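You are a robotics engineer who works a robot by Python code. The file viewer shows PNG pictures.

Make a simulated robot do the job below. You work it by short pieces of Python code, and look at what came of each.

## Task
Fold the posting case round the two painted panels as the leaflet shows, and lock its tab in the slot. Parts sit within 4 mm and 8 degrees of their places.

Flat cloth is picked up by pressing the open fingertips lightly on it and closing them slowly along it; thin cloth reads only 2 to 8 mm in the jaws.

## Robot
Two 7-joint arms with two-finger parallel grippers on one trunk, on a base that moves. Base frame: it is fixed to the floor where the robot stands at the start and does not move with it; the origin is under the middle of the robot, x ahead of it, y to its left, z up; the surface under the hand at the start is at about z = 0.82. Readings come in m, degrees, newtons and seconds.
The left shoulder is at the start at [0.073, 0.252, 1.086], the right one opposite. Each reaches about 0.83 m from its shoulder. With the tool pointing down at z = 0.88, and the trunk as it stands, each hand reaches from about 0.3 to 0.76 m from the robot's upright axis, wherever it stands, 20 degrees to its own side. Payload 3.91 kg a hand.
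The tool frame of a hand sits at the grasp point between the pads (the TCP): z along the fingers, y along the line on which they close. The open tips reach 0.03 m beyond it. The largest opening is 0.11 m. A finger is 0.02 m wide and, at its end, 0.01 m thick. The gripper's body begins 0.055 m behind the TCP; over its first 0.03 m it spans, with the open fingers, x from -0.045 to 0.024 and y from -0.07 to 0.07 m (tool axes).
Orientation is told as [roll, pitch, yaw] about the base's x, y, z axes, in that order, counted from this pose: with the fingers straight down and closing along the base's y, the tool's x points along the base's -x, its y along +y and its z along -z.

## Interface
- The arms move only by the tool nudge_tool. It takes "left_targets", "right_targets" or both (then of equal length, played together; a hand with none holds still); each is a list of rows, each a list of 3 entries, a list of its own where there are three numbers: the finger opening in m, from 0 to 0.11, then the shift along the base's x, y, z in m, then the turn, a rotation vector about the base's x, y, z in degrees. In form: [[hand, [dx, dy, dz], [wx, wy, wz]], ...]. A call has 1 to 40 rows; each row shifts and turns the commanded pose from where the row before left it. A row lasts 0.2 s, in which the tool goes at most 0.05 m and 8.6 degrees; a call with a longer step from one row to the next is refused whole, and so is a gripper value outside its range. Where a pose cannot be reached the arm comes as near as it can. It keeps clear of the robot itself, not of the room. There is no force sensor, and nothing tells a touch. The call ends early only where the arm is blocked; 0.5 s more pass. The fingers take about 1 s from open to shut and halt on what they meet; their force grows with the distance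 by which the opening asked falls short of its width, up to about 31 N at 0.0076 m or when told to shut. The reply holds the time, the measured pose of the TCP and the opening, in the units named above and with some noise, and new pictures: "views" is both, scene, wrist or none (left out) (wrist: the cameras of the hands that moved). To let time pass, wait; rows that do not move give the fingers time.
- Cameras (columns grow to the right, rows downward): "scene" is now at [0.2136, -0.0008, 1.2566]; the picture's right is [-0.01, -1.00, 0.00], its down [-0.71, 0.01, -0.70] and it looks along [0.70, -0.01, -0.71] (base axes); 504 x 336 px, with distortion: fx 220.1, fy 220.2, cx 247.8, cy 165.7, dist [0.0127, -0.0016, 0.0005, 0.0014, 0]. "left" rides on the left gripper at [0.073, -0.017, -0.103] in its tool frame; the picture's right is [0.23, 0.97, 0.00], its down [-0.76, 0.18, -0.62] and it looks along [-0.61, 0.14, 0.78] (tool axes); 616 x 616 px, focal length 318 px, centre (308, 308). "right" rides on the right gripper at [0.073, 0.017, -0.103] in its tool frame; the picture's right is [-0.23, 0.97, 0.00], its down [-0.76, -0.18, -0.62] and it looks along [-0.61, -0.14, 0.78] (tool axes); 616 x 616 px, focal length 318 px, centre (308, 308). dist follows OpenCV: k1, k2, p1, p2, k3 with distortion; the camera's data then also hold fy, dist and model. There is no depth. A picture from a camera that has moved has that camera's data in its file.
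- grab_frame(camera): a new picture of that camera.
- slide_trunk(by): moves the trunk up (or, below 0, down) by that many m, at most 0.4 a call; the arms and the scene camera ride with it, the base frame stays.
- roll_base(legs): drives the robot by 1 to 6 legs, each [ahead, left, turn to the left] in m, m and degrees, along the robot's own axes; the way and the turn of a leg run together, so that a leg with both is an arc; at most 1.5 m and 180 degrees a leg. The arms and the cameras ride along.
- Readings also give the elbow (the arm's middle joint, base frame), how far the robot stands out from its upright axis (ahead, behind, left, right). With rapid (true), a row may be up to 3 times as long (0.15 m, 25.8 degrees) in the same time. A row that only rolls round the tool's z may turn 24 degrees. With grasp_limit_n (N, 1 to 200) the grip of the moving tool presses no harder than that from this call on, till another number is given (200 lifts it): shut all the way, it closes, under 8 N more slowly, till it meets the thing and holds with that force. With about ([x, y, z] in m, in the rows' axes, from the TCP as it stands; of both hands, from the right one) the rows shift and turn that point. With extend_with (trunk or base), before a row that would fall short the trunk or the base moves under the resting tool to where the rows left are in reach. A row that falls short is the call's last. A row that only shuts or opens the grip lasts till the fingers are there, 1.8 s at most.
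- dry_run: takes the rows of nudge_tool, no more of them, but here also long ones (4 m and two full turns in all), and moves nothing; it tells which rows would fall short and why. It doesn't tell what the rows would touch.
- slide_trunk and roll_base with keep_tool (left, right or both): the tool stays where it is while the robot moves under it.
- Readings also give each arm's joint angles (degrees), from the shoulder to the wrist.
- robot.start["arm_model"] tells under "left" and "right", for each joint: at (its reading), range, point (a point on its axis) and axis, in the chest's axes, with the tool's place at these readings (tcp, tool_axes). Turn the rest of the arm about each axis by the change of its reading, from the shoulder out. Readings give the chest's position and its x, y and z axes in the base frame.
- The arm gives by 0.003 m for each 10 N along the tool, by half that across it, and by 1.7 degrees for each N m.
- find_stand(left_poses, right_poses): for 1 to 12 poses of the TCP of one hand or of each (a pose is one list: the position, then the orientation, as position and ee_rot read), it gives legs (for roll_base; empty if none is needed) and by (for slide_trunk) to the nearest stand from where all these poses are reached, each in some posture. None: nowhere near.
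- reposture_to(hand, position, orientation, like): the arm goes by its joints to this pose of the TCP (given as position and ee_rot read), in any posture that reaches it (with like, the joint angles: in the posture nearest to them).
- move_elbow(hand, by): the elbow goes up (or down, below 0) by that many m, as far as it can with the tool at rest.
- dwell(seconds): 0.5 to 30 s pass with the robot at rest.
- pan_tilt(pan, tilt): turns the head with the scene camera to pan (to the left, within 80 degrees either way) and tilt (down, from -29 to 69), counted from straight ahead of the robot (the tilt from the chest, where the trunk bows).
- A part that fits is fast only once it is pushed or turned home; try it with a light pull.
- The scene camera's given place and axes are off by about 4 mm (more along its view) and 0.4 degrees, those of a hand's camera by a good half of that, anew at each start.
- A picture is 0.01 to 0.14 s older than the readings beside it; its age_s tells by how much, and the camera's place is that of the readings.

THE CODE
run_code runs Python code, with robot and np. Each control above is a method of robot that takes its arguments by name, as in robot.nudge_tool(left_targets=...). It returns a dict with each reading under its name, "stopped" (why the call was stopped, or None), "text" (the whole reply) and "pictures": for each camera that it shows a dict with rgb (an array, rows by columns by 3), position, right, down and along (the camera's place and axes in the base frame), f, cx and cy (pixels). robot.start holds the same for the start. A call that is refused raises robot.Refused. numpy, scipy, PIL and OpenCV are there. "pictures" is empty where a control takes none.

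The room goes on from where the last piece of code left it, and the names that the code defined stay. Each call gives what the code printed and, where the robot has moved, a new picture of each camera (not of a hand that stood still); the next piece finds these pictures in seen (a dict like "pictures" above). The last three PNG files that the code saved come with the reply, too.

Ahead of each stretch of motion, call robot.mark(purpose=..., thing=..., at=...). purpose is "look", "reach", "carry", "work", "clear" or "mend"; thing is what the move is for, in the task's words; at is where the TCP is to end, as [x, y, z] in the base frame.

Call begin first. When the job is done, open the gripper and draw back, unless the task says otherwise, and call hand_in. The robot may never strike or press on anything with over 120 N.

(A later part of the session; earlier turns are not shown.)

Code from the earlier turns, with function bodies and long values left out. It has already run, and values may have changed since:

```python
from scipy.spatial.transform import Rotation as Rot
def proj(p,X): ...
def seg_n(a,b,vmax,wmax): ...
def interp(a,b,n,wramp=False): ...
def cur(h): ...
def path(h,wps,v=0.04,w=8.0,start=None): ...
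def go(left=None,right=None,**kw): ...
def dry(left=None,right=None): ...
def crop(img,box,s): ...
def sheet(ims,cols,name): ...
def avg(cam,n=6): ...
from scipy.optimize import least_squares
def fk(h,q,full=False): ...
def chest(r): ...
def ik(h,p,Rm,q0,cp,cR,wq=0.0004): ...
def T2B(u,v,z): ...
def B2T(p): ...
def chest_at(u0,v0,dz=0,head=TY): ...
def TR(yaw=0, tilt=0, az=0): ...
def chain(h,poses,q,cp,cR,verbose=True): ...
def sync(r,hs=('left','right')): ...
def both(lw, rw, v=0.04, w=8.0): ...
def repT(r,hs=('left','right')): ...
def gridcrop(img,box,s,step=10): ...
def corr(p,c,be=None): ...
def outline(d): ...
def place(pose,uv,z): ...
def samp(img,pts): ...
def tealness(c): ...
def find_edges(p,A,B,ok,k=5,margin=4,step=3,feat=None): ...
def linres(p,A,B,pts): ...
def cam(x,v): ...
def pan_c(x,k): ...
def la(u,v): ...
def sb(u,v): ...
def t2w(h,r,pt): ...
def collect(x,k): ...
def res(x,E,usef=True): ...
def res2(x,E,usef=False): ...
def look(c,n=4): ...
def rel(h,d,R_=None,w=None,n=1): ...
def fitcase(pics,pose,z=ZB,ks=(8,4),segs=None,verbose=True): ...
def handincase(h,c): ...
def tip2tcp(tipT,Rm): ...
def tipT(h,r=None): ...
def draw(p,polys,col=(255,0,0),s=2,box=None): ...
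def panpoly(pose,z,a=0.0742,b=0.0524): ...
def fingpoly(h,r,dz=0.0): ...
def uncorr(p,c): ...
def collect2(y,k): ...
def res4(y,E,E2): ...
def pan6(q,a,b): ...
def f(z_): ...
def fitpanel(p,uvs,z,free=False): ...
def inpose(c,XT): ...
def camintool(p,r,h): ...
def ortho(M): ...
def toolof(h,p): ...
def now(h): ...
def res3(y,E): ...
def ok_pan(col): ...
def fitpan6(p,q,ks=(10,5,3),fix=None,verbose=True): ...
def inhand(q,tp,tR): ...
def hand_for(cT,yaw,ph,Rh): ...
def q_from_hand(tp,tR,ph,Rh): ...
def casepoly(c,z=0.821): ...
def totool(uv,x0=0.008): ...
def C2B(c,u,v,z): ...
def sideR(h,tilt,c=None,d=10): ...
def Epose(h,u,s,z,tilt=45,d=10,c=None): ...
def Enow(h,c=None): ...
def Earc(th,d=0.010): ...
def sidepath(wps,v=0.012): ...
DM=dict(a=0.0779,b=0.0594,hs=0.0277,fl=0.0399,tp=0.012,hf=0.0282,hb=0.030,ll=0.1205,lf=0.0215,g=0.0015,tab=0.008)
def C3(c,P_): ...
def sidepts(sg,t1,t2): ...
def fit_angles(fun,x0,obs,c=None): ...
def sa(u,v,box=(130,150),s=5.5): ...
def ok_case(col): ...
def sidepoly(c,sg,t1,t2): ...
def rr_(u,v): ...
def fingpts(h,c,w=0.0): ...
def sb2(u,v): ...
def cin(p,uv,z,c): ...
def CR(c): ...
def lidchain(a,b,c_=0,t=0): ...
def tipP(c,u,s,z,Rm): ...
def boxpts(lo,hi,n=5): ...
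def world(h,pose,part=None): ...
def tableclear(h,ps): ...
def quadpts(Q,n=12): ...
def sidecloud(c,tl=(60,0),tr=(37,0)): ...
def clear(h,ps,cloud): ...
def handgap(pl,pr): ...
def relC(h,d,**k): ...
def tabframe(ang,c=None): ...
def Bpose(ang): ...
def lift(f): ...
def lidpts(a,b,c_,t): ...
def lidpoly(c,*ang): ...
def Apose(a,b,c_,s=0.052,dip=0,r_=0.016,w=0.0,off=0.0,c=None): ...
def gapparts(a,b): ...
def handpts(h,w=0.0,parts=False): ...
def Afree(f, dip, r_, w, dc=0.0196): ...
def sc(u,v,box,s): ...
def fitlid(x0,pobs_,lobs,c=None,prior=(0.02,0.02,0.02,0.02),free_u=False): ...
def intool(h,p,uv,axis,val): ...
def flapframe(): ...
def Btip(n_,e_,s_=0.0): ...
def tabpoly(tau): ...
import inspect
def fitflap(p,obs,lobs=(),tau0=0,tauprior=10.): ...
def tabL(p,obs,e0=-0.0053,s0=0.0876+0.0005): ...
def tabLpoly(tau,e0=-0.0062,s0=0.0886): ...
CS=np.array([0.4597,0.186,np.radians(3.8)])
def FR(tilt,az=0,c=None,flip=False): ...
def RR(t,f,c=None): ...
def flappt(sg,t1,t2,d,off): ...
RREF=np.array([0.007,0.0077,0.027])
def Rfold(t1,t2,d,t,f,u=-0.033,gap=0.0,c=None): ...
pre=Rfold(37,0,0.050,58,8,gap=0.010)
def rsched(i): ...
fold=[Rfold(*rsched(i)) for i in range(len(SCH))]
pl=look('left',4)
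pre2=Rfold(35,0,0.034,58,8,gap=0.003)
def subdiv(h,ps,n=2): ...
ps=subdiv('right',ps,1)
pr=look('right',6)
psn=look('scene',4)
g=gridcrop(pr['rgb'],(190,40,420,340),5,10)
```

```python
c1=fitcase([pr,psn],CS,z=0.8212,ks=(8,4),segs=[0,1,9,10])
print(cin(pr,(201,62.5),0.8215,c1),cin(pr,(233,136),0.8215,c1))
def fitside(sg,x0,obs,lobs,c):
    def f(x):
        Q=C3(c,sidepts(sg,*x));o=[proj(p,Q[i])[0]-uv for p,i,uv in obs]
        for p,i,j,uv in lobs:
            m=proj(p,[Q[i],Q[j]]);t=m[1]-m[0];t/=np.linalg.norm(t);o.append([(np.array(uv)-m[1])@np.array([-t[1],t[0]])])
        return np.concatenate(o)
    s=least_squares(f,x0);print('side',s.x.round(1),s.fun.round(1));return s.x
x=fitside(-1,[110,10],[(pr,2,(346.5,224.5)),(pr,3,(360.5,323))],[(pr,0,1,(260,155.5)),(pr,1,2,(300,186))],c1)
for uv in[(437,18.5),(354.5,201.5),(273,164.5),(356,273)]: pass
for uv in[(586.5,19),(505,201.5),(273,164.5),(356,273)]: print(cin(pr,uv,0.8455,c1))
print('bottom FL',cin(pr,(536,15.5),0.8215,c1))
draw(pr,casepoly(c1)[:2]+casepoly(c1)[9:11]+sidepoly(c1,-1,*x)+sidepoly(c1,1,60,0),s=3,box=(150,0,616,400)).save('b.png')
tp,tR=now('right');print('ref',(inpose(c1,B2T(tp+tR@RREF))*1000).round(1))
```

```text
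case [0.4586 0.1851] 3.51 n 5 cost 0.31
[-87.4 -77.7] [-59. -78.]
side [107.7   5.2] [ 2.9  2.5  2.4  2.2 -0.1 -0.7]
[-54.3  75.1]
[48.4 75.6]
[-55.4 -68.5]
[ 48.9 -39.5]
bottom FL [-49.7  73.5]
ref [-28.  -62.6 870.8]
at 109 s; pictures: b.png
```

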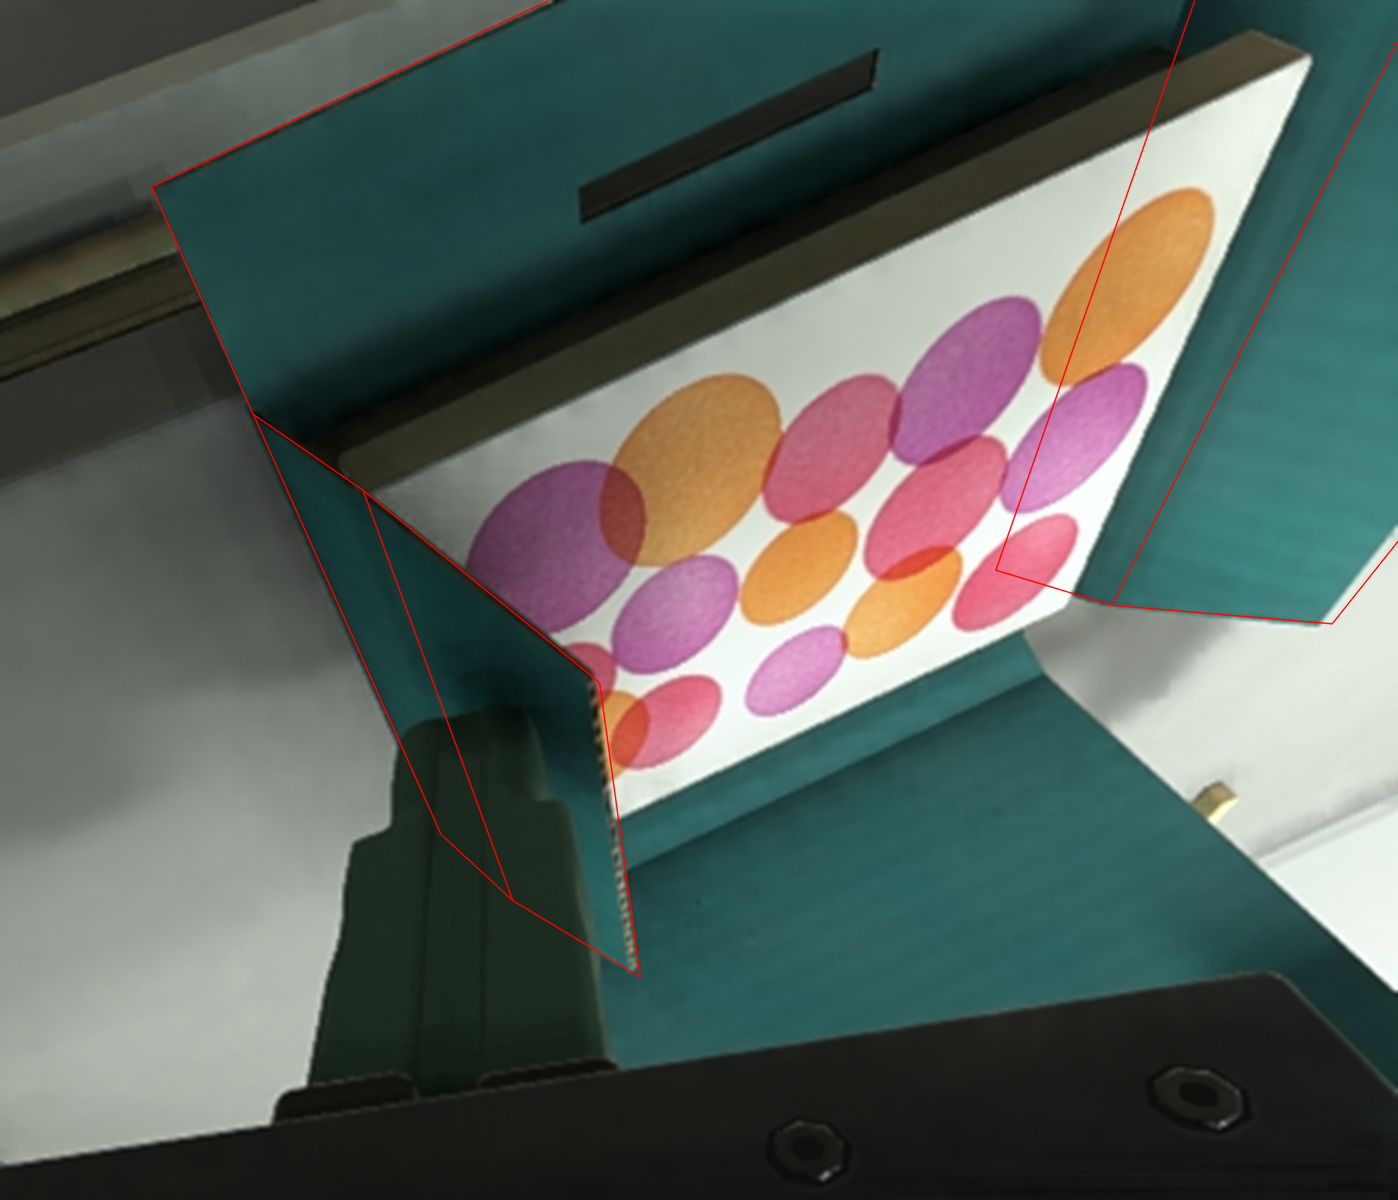

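```python
CS=c1.copy();yc=np.degrees(CS[2])
pL,RL,_=cur('left');tipL=inpose(CS,B2T(pL+0.03*RL[:,2]));print('left tip in case',(tipL*1000).round(1))
x=fitlid([68,27,0,85],[(pr,1,(498,225)),(pr,0,(491.5,211.5)),(psn,2,(197.5,139.5)),(psn,7,(280.3,133))],[(pr,6,1,(358,289.5)),(pr,2,1,(600,316))],prior=(0.02,0.02,1,1))
crease=inpose(CS,B2T(pL+0.03*RL[:,2]+0.017*RL[:,0]));print('crease by hand',(crease*1000).round(1),'chain',(lidchain(*x[:3])*1000).round(1))
sheet([draw(pr,lidpoly(CS,*x),s=3,box=(330,180,616,360)),draw(psn,lidpoly(CS,*x),s=7,box=(180,110,300,190))],2,'a.png')
```

```text
left tip in case [ 63.   59.7 982.1]
lid [61.2 32.9  0.  85.   0. ] [  0.1   1.4 -10.6 -20.4  -0.1  -2.    1.    0.9  -3.4  -0.4]
crease by hand [ 64.5  59.7 965.2] chain [[ 59.4 821. ]
 [ 73.8 847.3]
 [ 65.5 963.8]
 [ 63.9 986.2]
 [ 63.2 996.3]]
at 109 s; pictures: a.png
```

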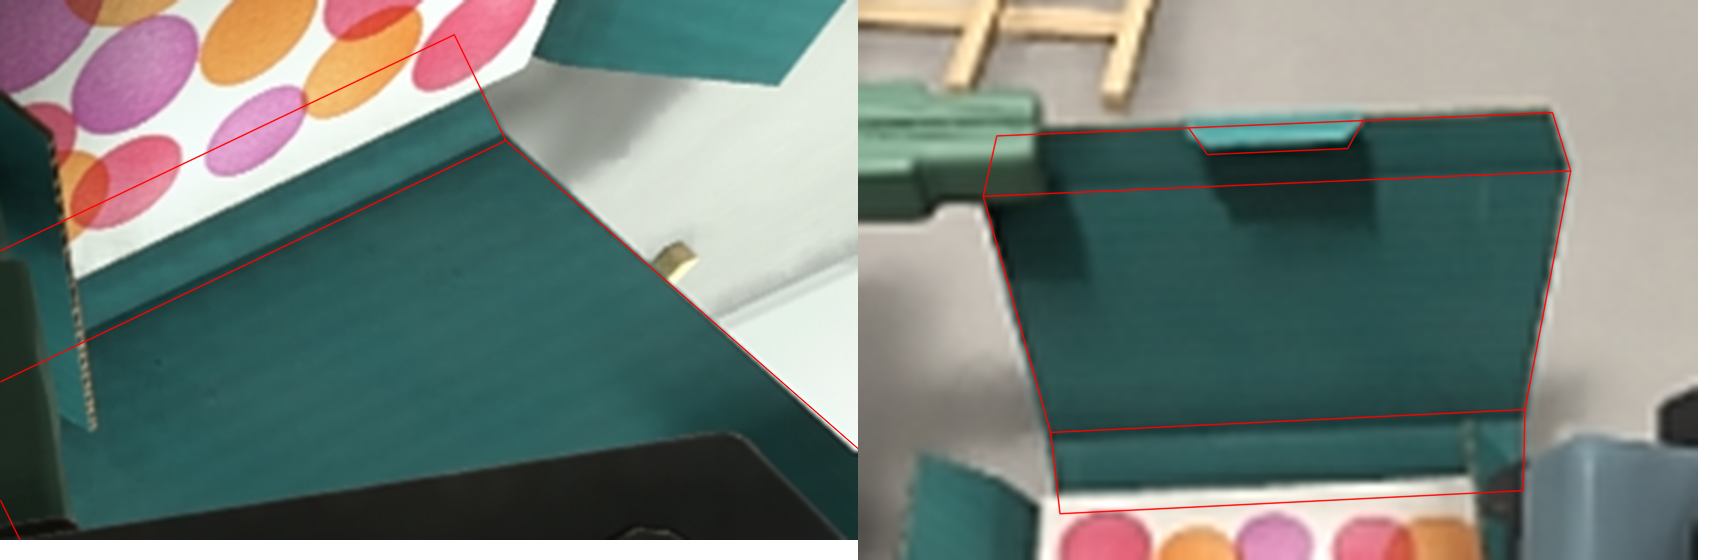

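```python
DM['hb']=0.029;DM['ll']=0.119;AK=dict(s=0.0597,r_=0.017,w=0.0)
a0=Apose(62,32.5,0.5,**AK);print((a0[0]-cur('left')[0])*1000,Rot.from_matrix(a0[1]@cur('left')[1].T).as_rotvec(degrees=True))
def apath(keys,w=8.0):
    o=[]
    for k0,k1 in zip(keys[:-1],keys[1:]):
        k0,k1=np.array(k0,float),np.array(k1,float)
        n=int(np.ceil(max(abs((k1-k0).sum())/w,abs(k1-k0)[:2].max()/10)))
        o+=[Apose(*(k0+(k1-k0)*i/n),**AK) for i in range(1,n+1)]
    return o
L1=apath([(62,32.5,0.5),(42,53,0),(26,72,3),(17,85,25),(16,88,90)])
R1=[Rfold(100,4,0.026,20,21),Rfold(92,3,0.029,21,20),Rfold(82,2,0.033,23,19)]
print(len(L1),tableclear('left',L1),handgap(L1,R1),clear('left',L1,sidecloud(CS,(60,0),(90,3))))
_=dry(left=L1,right=R1)
```

```text
[-0.9841  0.2269  0.0676] [-0.      0.      0.3056]
18 [41. 39. 37. 33. 30. 28. 25. 24. 23. 27. 31. 38. 45. 55. 65. 67. 60. 53.] [132. 140. 153. 153. 152. 150. 149. 149. 148. 148. 148. 149. 148. 148. 147. 147. 148. 148.] [68. 67. 67. 67. 63. 57. 51. 46. 42. 39. 37. 35. 34. 34. 34. 34. 33. 33.]
every row is in reach
at 109 s; pictures: scene
```

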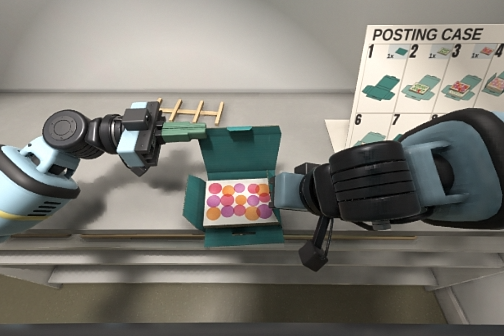

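```python
robot.mark(purpose='work',thing='lid and its flap',at=L1[-1][0].tolist())
r=go(left=L1,right=R1)
pr=look('right',4);psn=look('scene',4);pl=look('left',4)
fw=lambda c:casepoly(c)[:2]+casepoly(c)[9:11]
draw(pr,fw(CS)+sidepoly(CS,-1,82,2)+lidpoly(CS,16,88,90,85),s=2).save('a.png')
draw(psn,fw(CS)+sidepoly(CS,1,60,0)+lidpoly(CS,16,88,90,85),s=7,box=(160,120,330,260)).save('b.png')
```

```text
left p [0.5585 0.1053 0.9402] err mm [ 1.1 -0.5 -0.1] rot [89.9, 14.0, 164.9] err [ 0.1 -0.  -0.1] w 0.0004 q [51.9, 32.8, -20.6, 109.7, 115.6, -59.8, -165.0] elb [0.4031, 0.4924, 0.8311]
right p [ 0.4326 -0.0647  0.9041] err mm [ 0.1 -2.1  1.2] rot [24.2, -17.9, -22.8] err [-0.2 -0.4 -0.1] w 0.0001 q [113.2, 47.7, -86.5, 137.9, -114.1, 69.3, -86.3] elb [0.2286, -0.3967, 1.0566]
t 113.4 stopped None chest [0.1303, 0.1365, 1.0999]
at 113 s; pictures: scene, right, left, a.png, b.png
```

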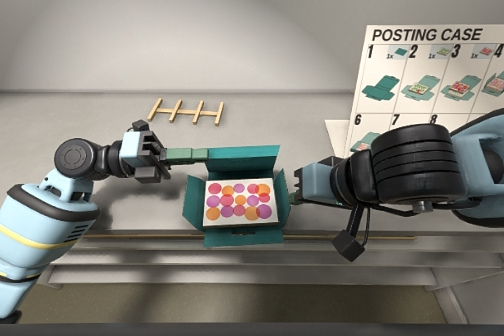

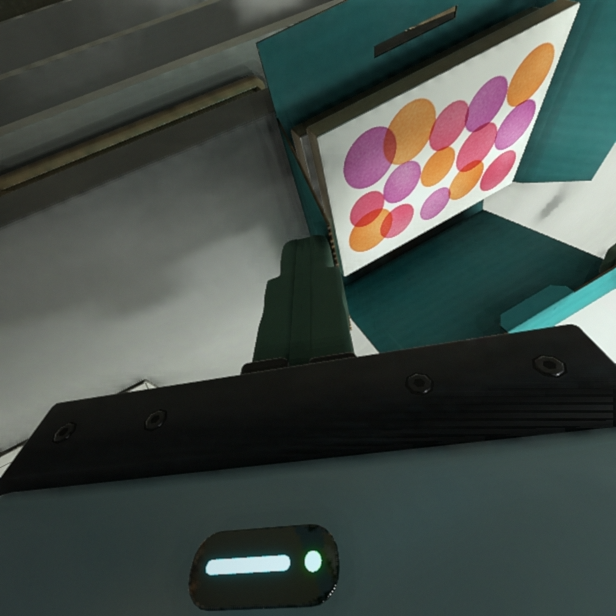

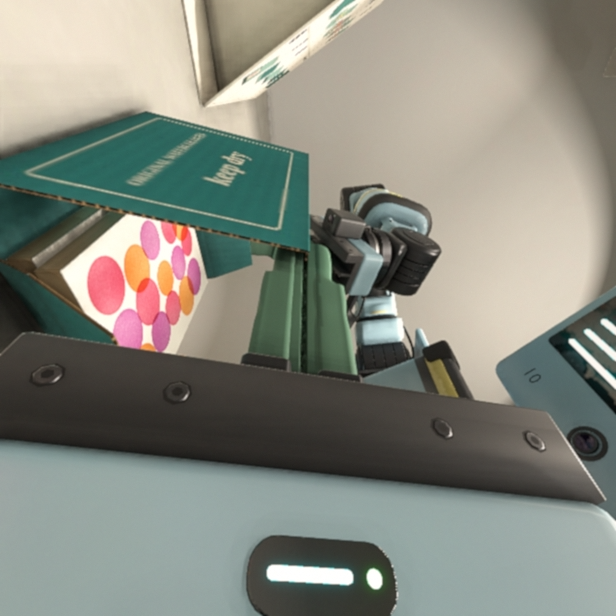

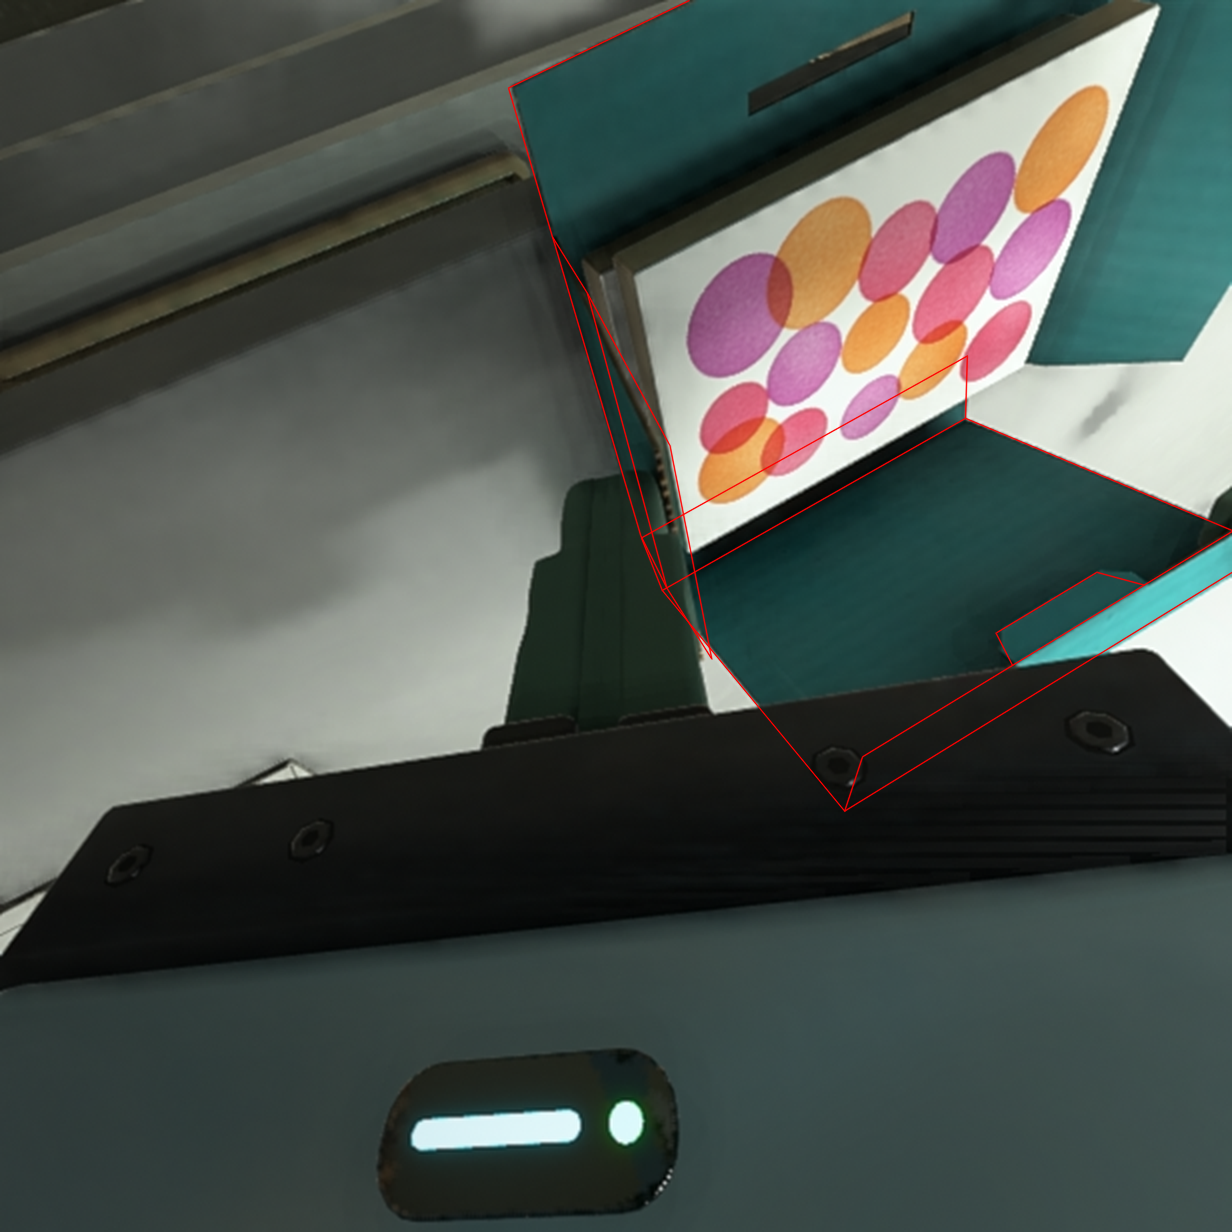

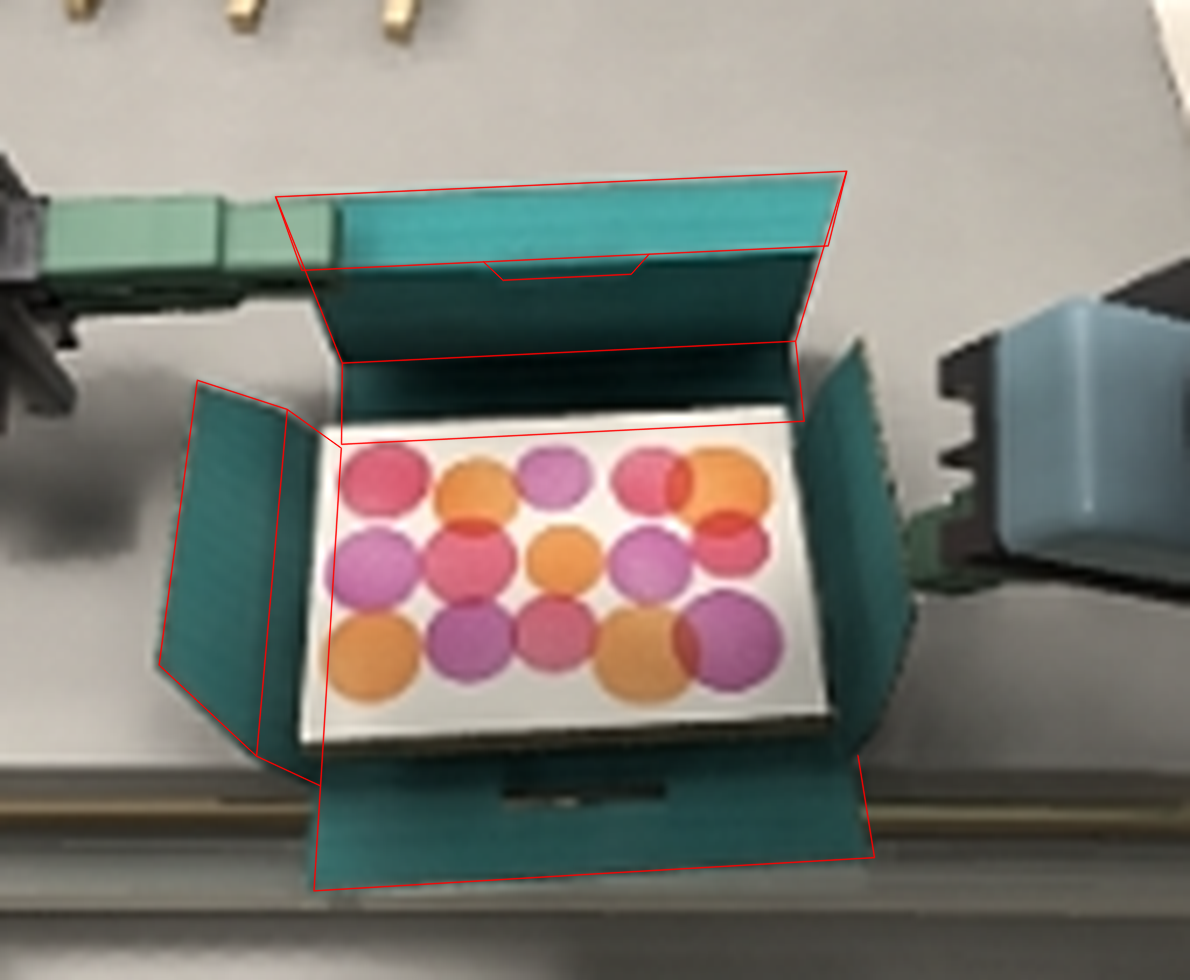

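```python
L2=apath([(16,88,90),(29,42,44)],w=8.3)
rest=L2[-1];op=(rest[0],rest[1],0.022)
out=(rest[0]+CR(CS)@np.array([0,0.03,0.0]),rest[1],0.022)
m1=Epose('left',0.03,0.140,0.915,58,0);m1=(m1[0],m1[1],0.0)
m2=Epose('left',-0.022,0.128,0.862,45,0)
preL=Epose('left',-0.025,0.097,0.843,45,0)
L3=[op]+interp(op,out,2)+path('left',[m1,m2,preL+(0.025,)],start=out)
print(len(L2),len(L3),tableclear('left',L3));print(clear('left',L3,sidecloud(CS,(60,0),(82,2))))
def lidcloud(c,a,b,c_,t=85):
    Q=C3(c,lidpts(a,b,c_,t));return np.vstack([quadpts(Q[[0,1,6,5]],25),quadpts(Q[[1,2,7,6]],40),quadpts(Q[[2,3,8,7]],30),quadpts(Q[[10,4,9,11]],10)])
print(clear('left',L3,lidcloud(CS,29,42,44)))
_=dry(left=L2+L3)
```

```text
10 13 [24. 24. 24. 29. 35. 44. 50. 58. 66. 53. 28. 18.  9.]
[57. 67. 78. 77. 62. 48. 39. 39. 43. 24. 23. 15.  6.]
[11. 11. 17. 22. 36. 50. 65. 78. 92. 97. 96. 86. 79.]
every row is in reach
at 113 s; pictures: scene
```

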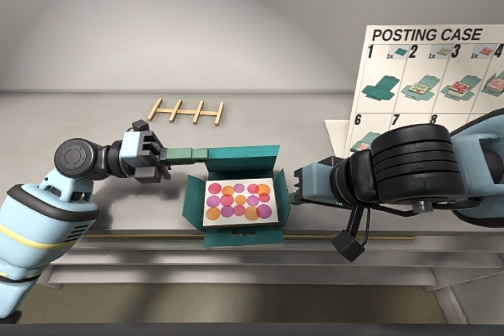

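```python
robot.mark(purpose='clear',thing='lid and its flap',at=out[0].tolist())
r=go(left=L2+L3[:3])
robot.mark(purpose='reach',thing='left side wall',at=preL[0].tolist())
r=go(left=L3[3:])
pr=look('right',4);psn=look('scene',4);pl=look('left',4)
draw(pl,fw(CS)+sidepoly(CS,1,60,0)+lidpoly(CS,29,42,44,85),s=2).save('a.png')
draw(psn,fw(CS)+sidepoly(CS,1,60,0)+sidepoly(CS,-1,80,0)+lidpoly(CS,29,42,44,85),s=7,box=(160,100,330,260)).save('b.png')
```

```text
left p [0.6377 0.1147 0.9632] err mm [ 0.7 -0.9  0.2] rot [90.3, -64.9, 165.0] err [-0.1 -0.1  0.3] w 0.0223 q [68.2, 38.9, -32.3, 93.3, 131.3, -59.7, -95.9] elb [0.4634, 0.5016, 0.8908]
t 116.7 stopped None chest [0.1293, 0.1372, 1.099]
left p [0.5028 0.1564 0.8565] err mm [ 1.2 -1.8 -0.6] rot [0.2, -45.1, -105.2] err [-0.1 -0.1 -0.1] w 0.0 q [74.6, 58.4, -56.1, 127.6, 89.5, -57.6, -31.0] elb [0.4511, 0.5811, 0.9603]
t 119.0 stopped None chest [0.1294, 0.1371, 1.0988]
at 119 s; pictures: scene, left, a.png, b.png
```

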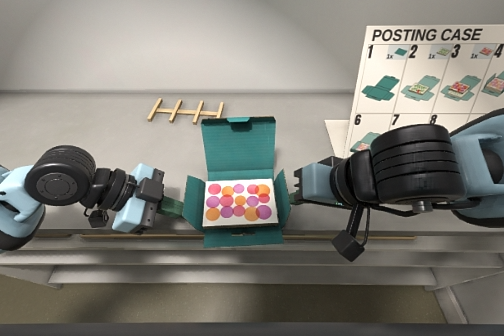

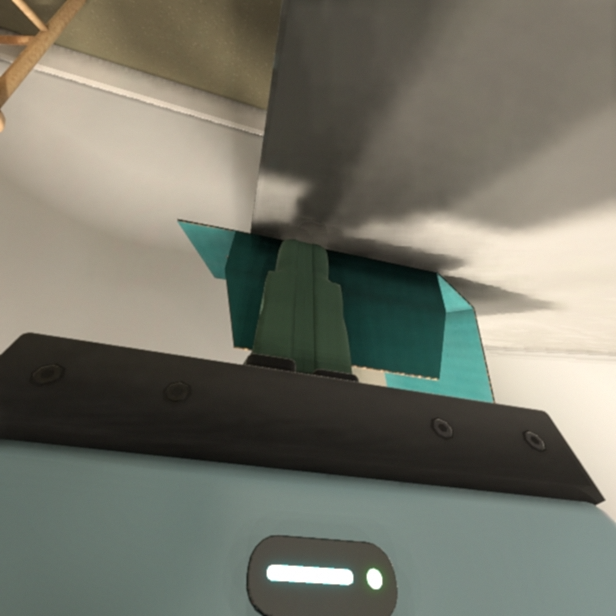

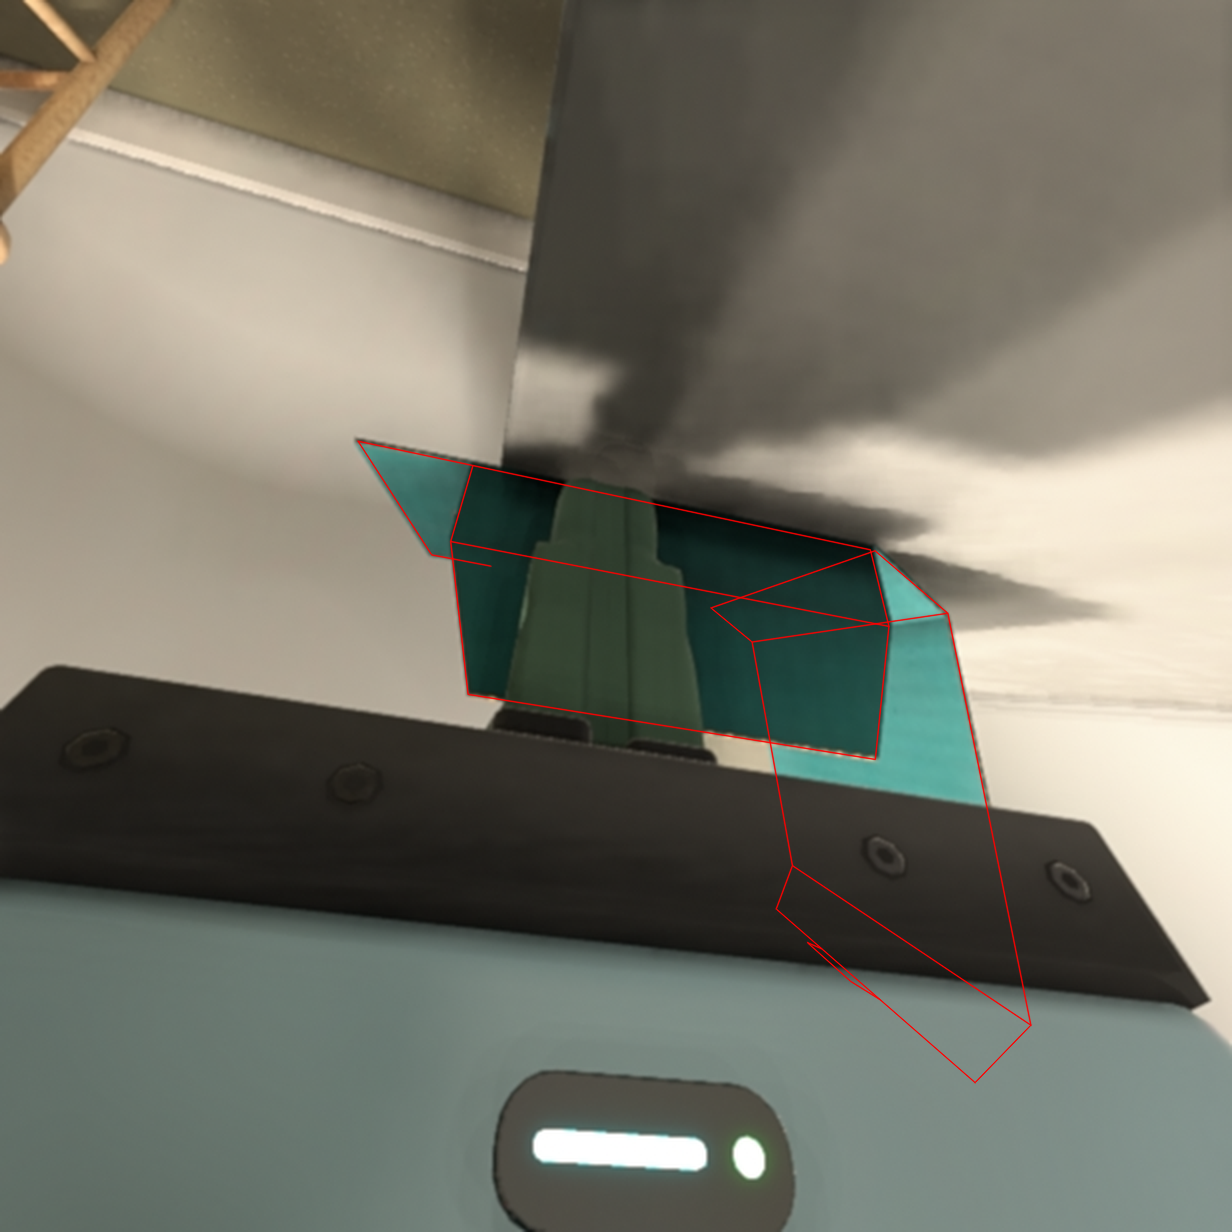

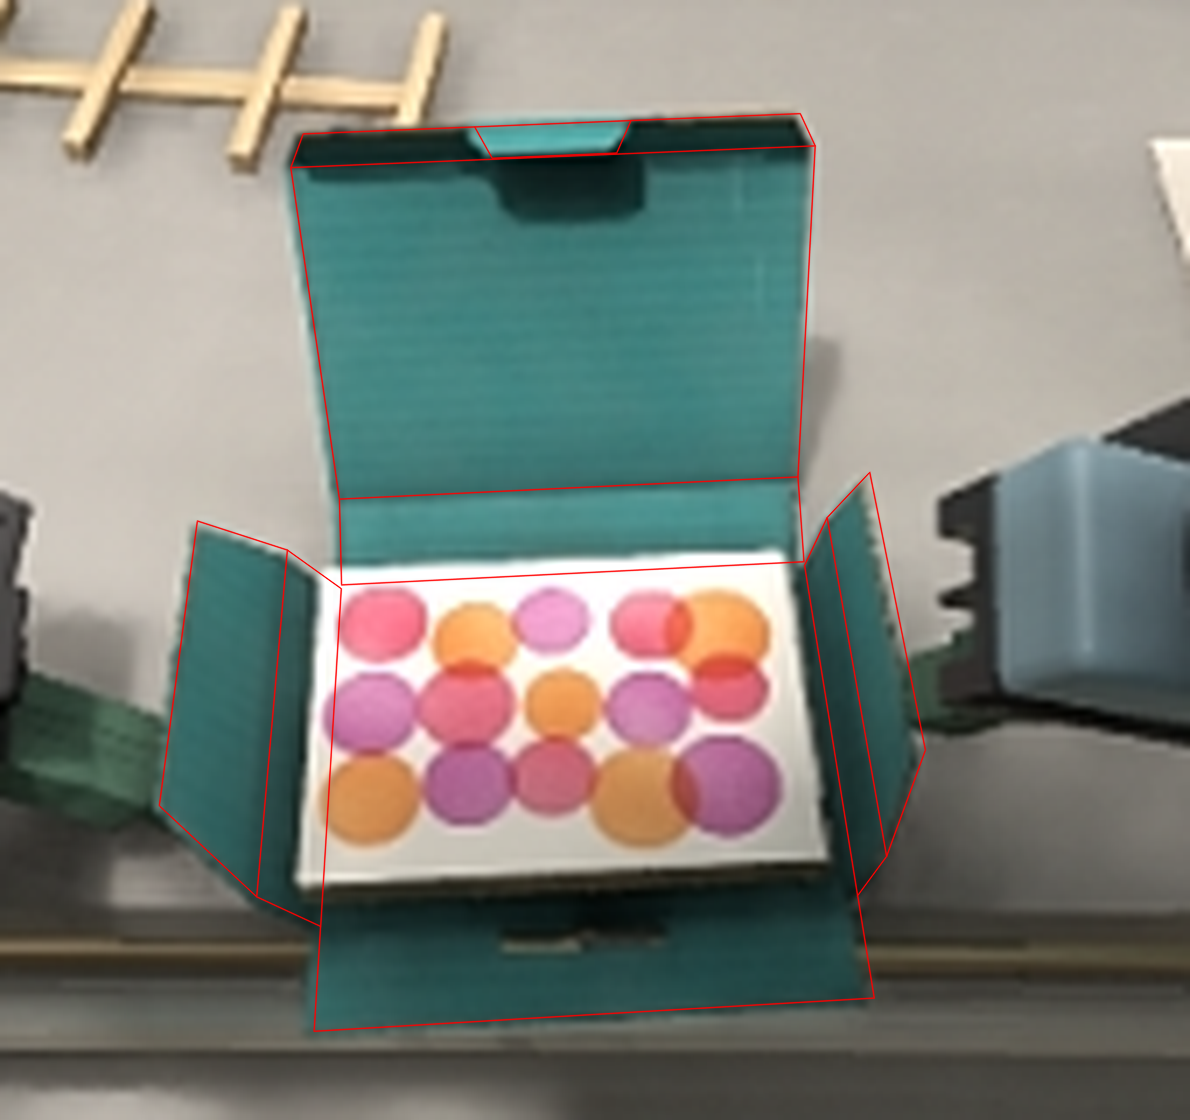

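```python
L4=[Epose('left',-0.025,s_,z_,45,0) for s_,z_ in[(0.091,0.842),(0.086,0.8425),(0.082,0.843),(0.0795,0.843),(0.0783,0.843)]]
def rf(t1,t2,d=None,gap=0.0):
    k=np.clip((t1+t2-84)/(183-84),0,1)
    return Rfold(t1,t2,(0.033-0.0035*k) if d is None else d,23-29*k,19+26*k**1.2,gap=gap)
R2=[rf(*q) for q in[(84,2),(88,2),(92,2),(95,3),(97,5),(99,10),(99,18),(99,26),(99,35)]]
print(handgap(L4,R2))
robot.mark(purpose='work',thing='side walls and right side flap',at=R2[-1][0].tolist())
r=go(left=L4,right=R2)
pr=look('right',4);psn=look('scene',4);pl=look('left',4)
draw(pr,fw(CS)+sidepoly(CS,-1,99,35)+sidepoly(CS,1,93,0),s=3,box=(150,0,616,400)).save('a.png')
draw(psn,fw(CS)+sidepoly(CS,1,93,0)+sidepoly(CS,-1,99,35),s=7,box=(160,150,330,260)).save('b.png')
```

```text
[176. 167. 159. 153. 148. 143. 139. 135. 127.]
left p [0.4977 0.1396 0.8581] err mm [ 1.  -0.5  1. ] rot [0.1, -45.1, -105.1] err [-0.1 -0.  -0. ] w 0.0 q [76.9, 55.8, -58.1, 127.7, 87.1, -57.8, -27.4] elb [0.4616, 0.5658, 0.9543]
right p [ 0.4379 -0.0244  0.8998] err mm [ 0.1 -2.6  1.4] rot [9.8, -30.2, -19.9] err [ 0.1 -0.1  0. ] w 0.0001 q [118.7, 28.8, -94.0, 138.2, -126.3, 89.4, -70.7] elb [0.3133, -0.3304, 1.0755]
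t 121.2 stopped None chest [0.131, 0.137, 1.0976]
at 121 s; pictures: scene, right, left, a.png, b.png
```

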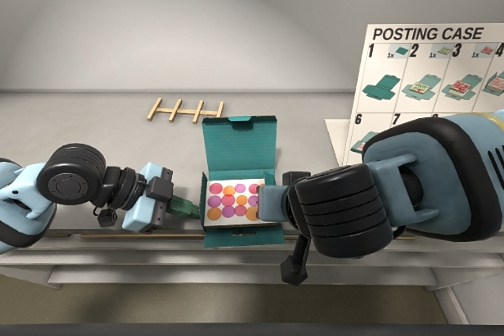

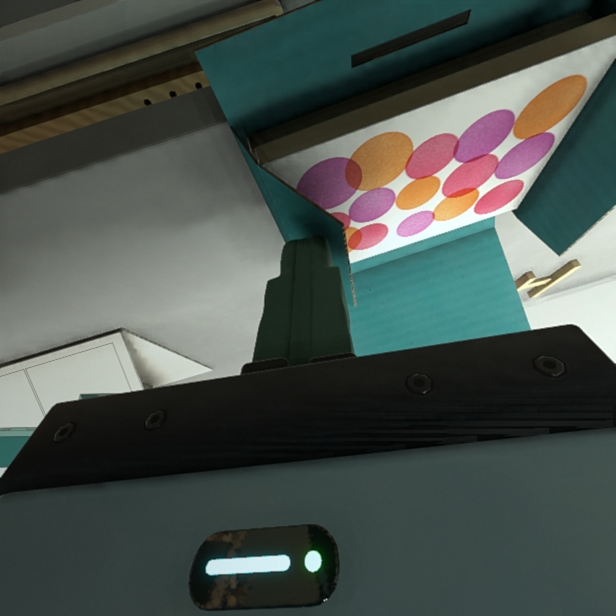

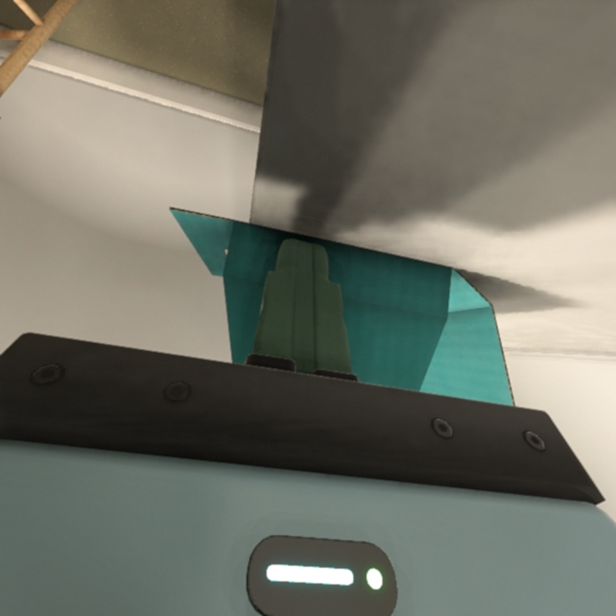

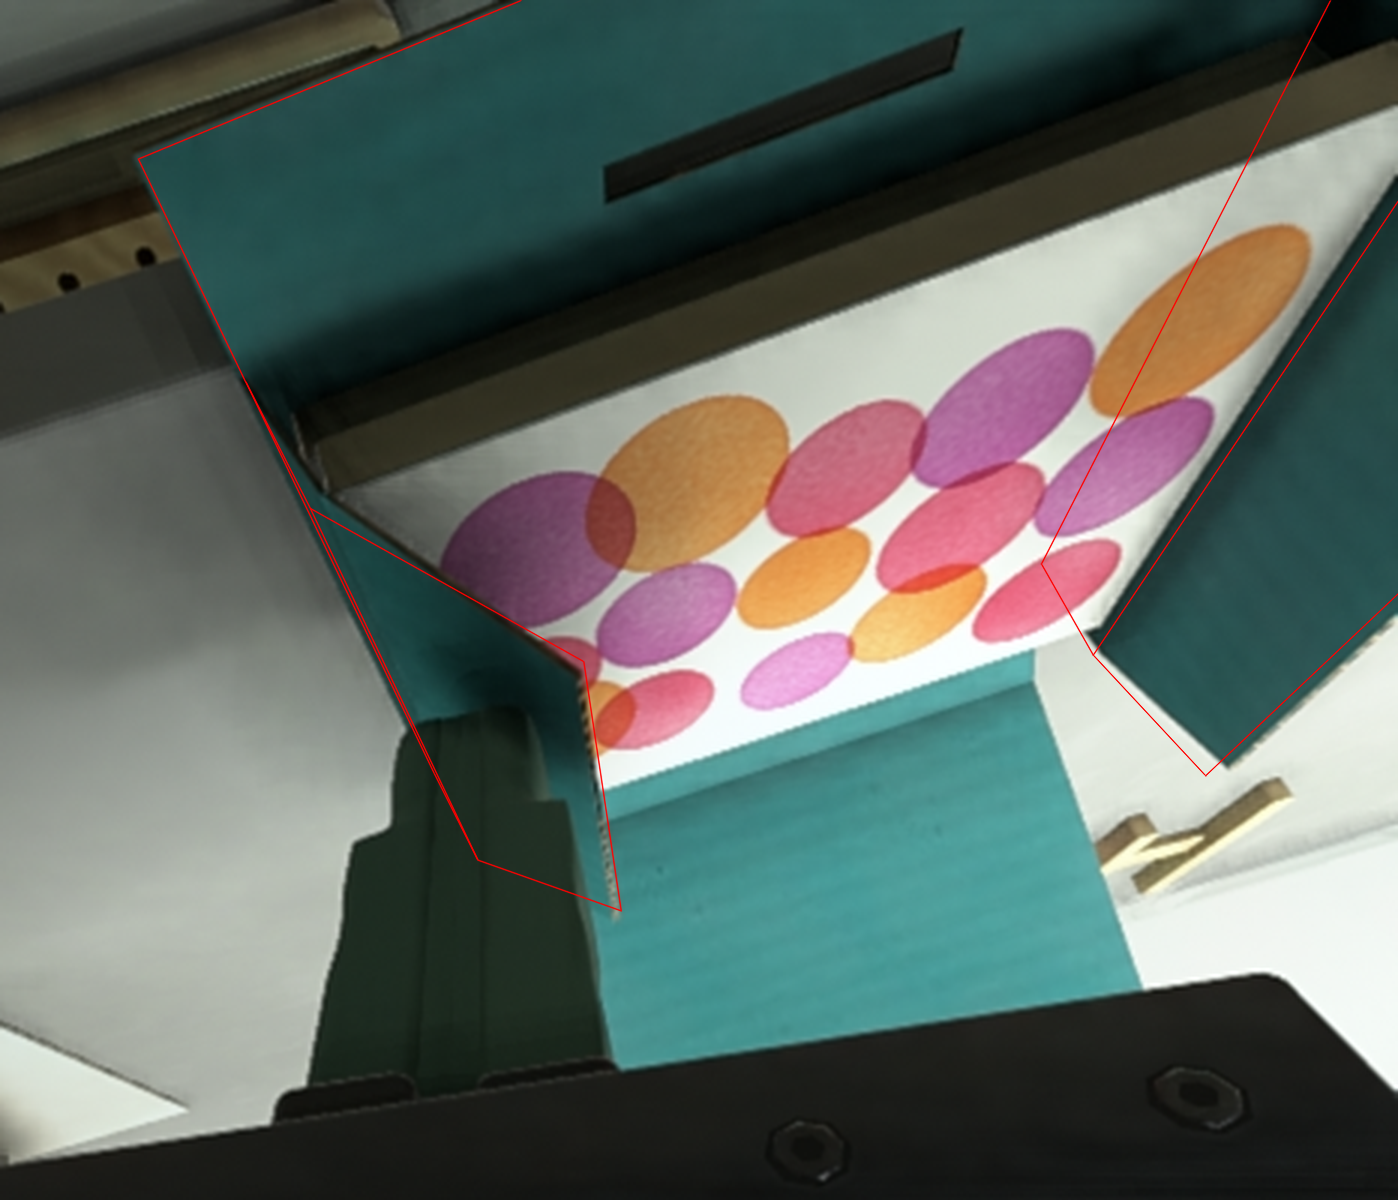

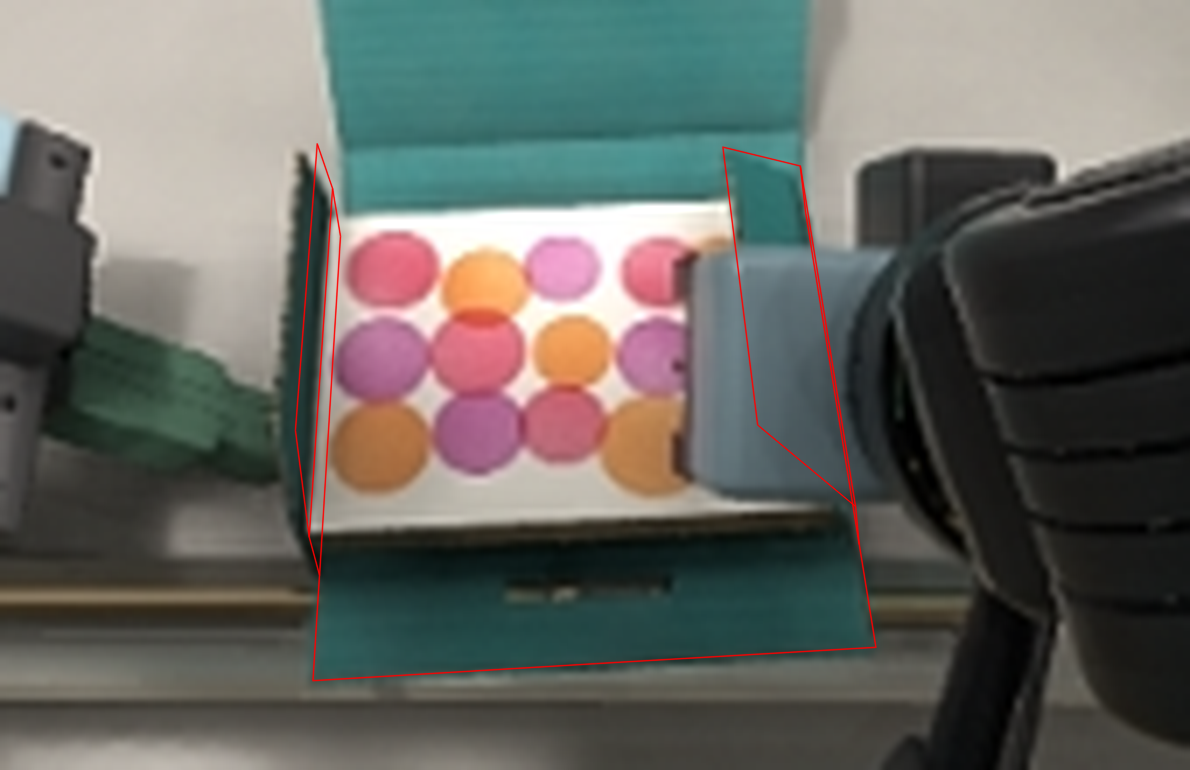

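```python
c1=fitcase([pr,psn],CS,z=0.8212,ks=(6,3),segs=[0,1,9,10])
gridcrop(pr['rgb'],(190,40,420,340),5,10).save('a.png')
gridcrop(pl['rgb'],(160,190,530,400),4,10).save('b.png')
xr=fitside(-1,[103,20],[(pr,2,(343.5,223.5)),(pr,3,(355.5,305))],[(pr,1,2,(298,191))],c1)
xl=fitside(1,[90,0],[(pr,4,(512.5,211.5)),(pr,3,(559,255))],[],c1)
```

```text
case [0.4571 0.1837] 2.83 n 4 cost 0.1
side [106.1  21.1] [-0.5 -1.1 -1.   1.1  0.7]
side [88.6 -1.4] [2.  5.8 0.1 0.3]
at 121 s; pictures: a.png, b.png
```

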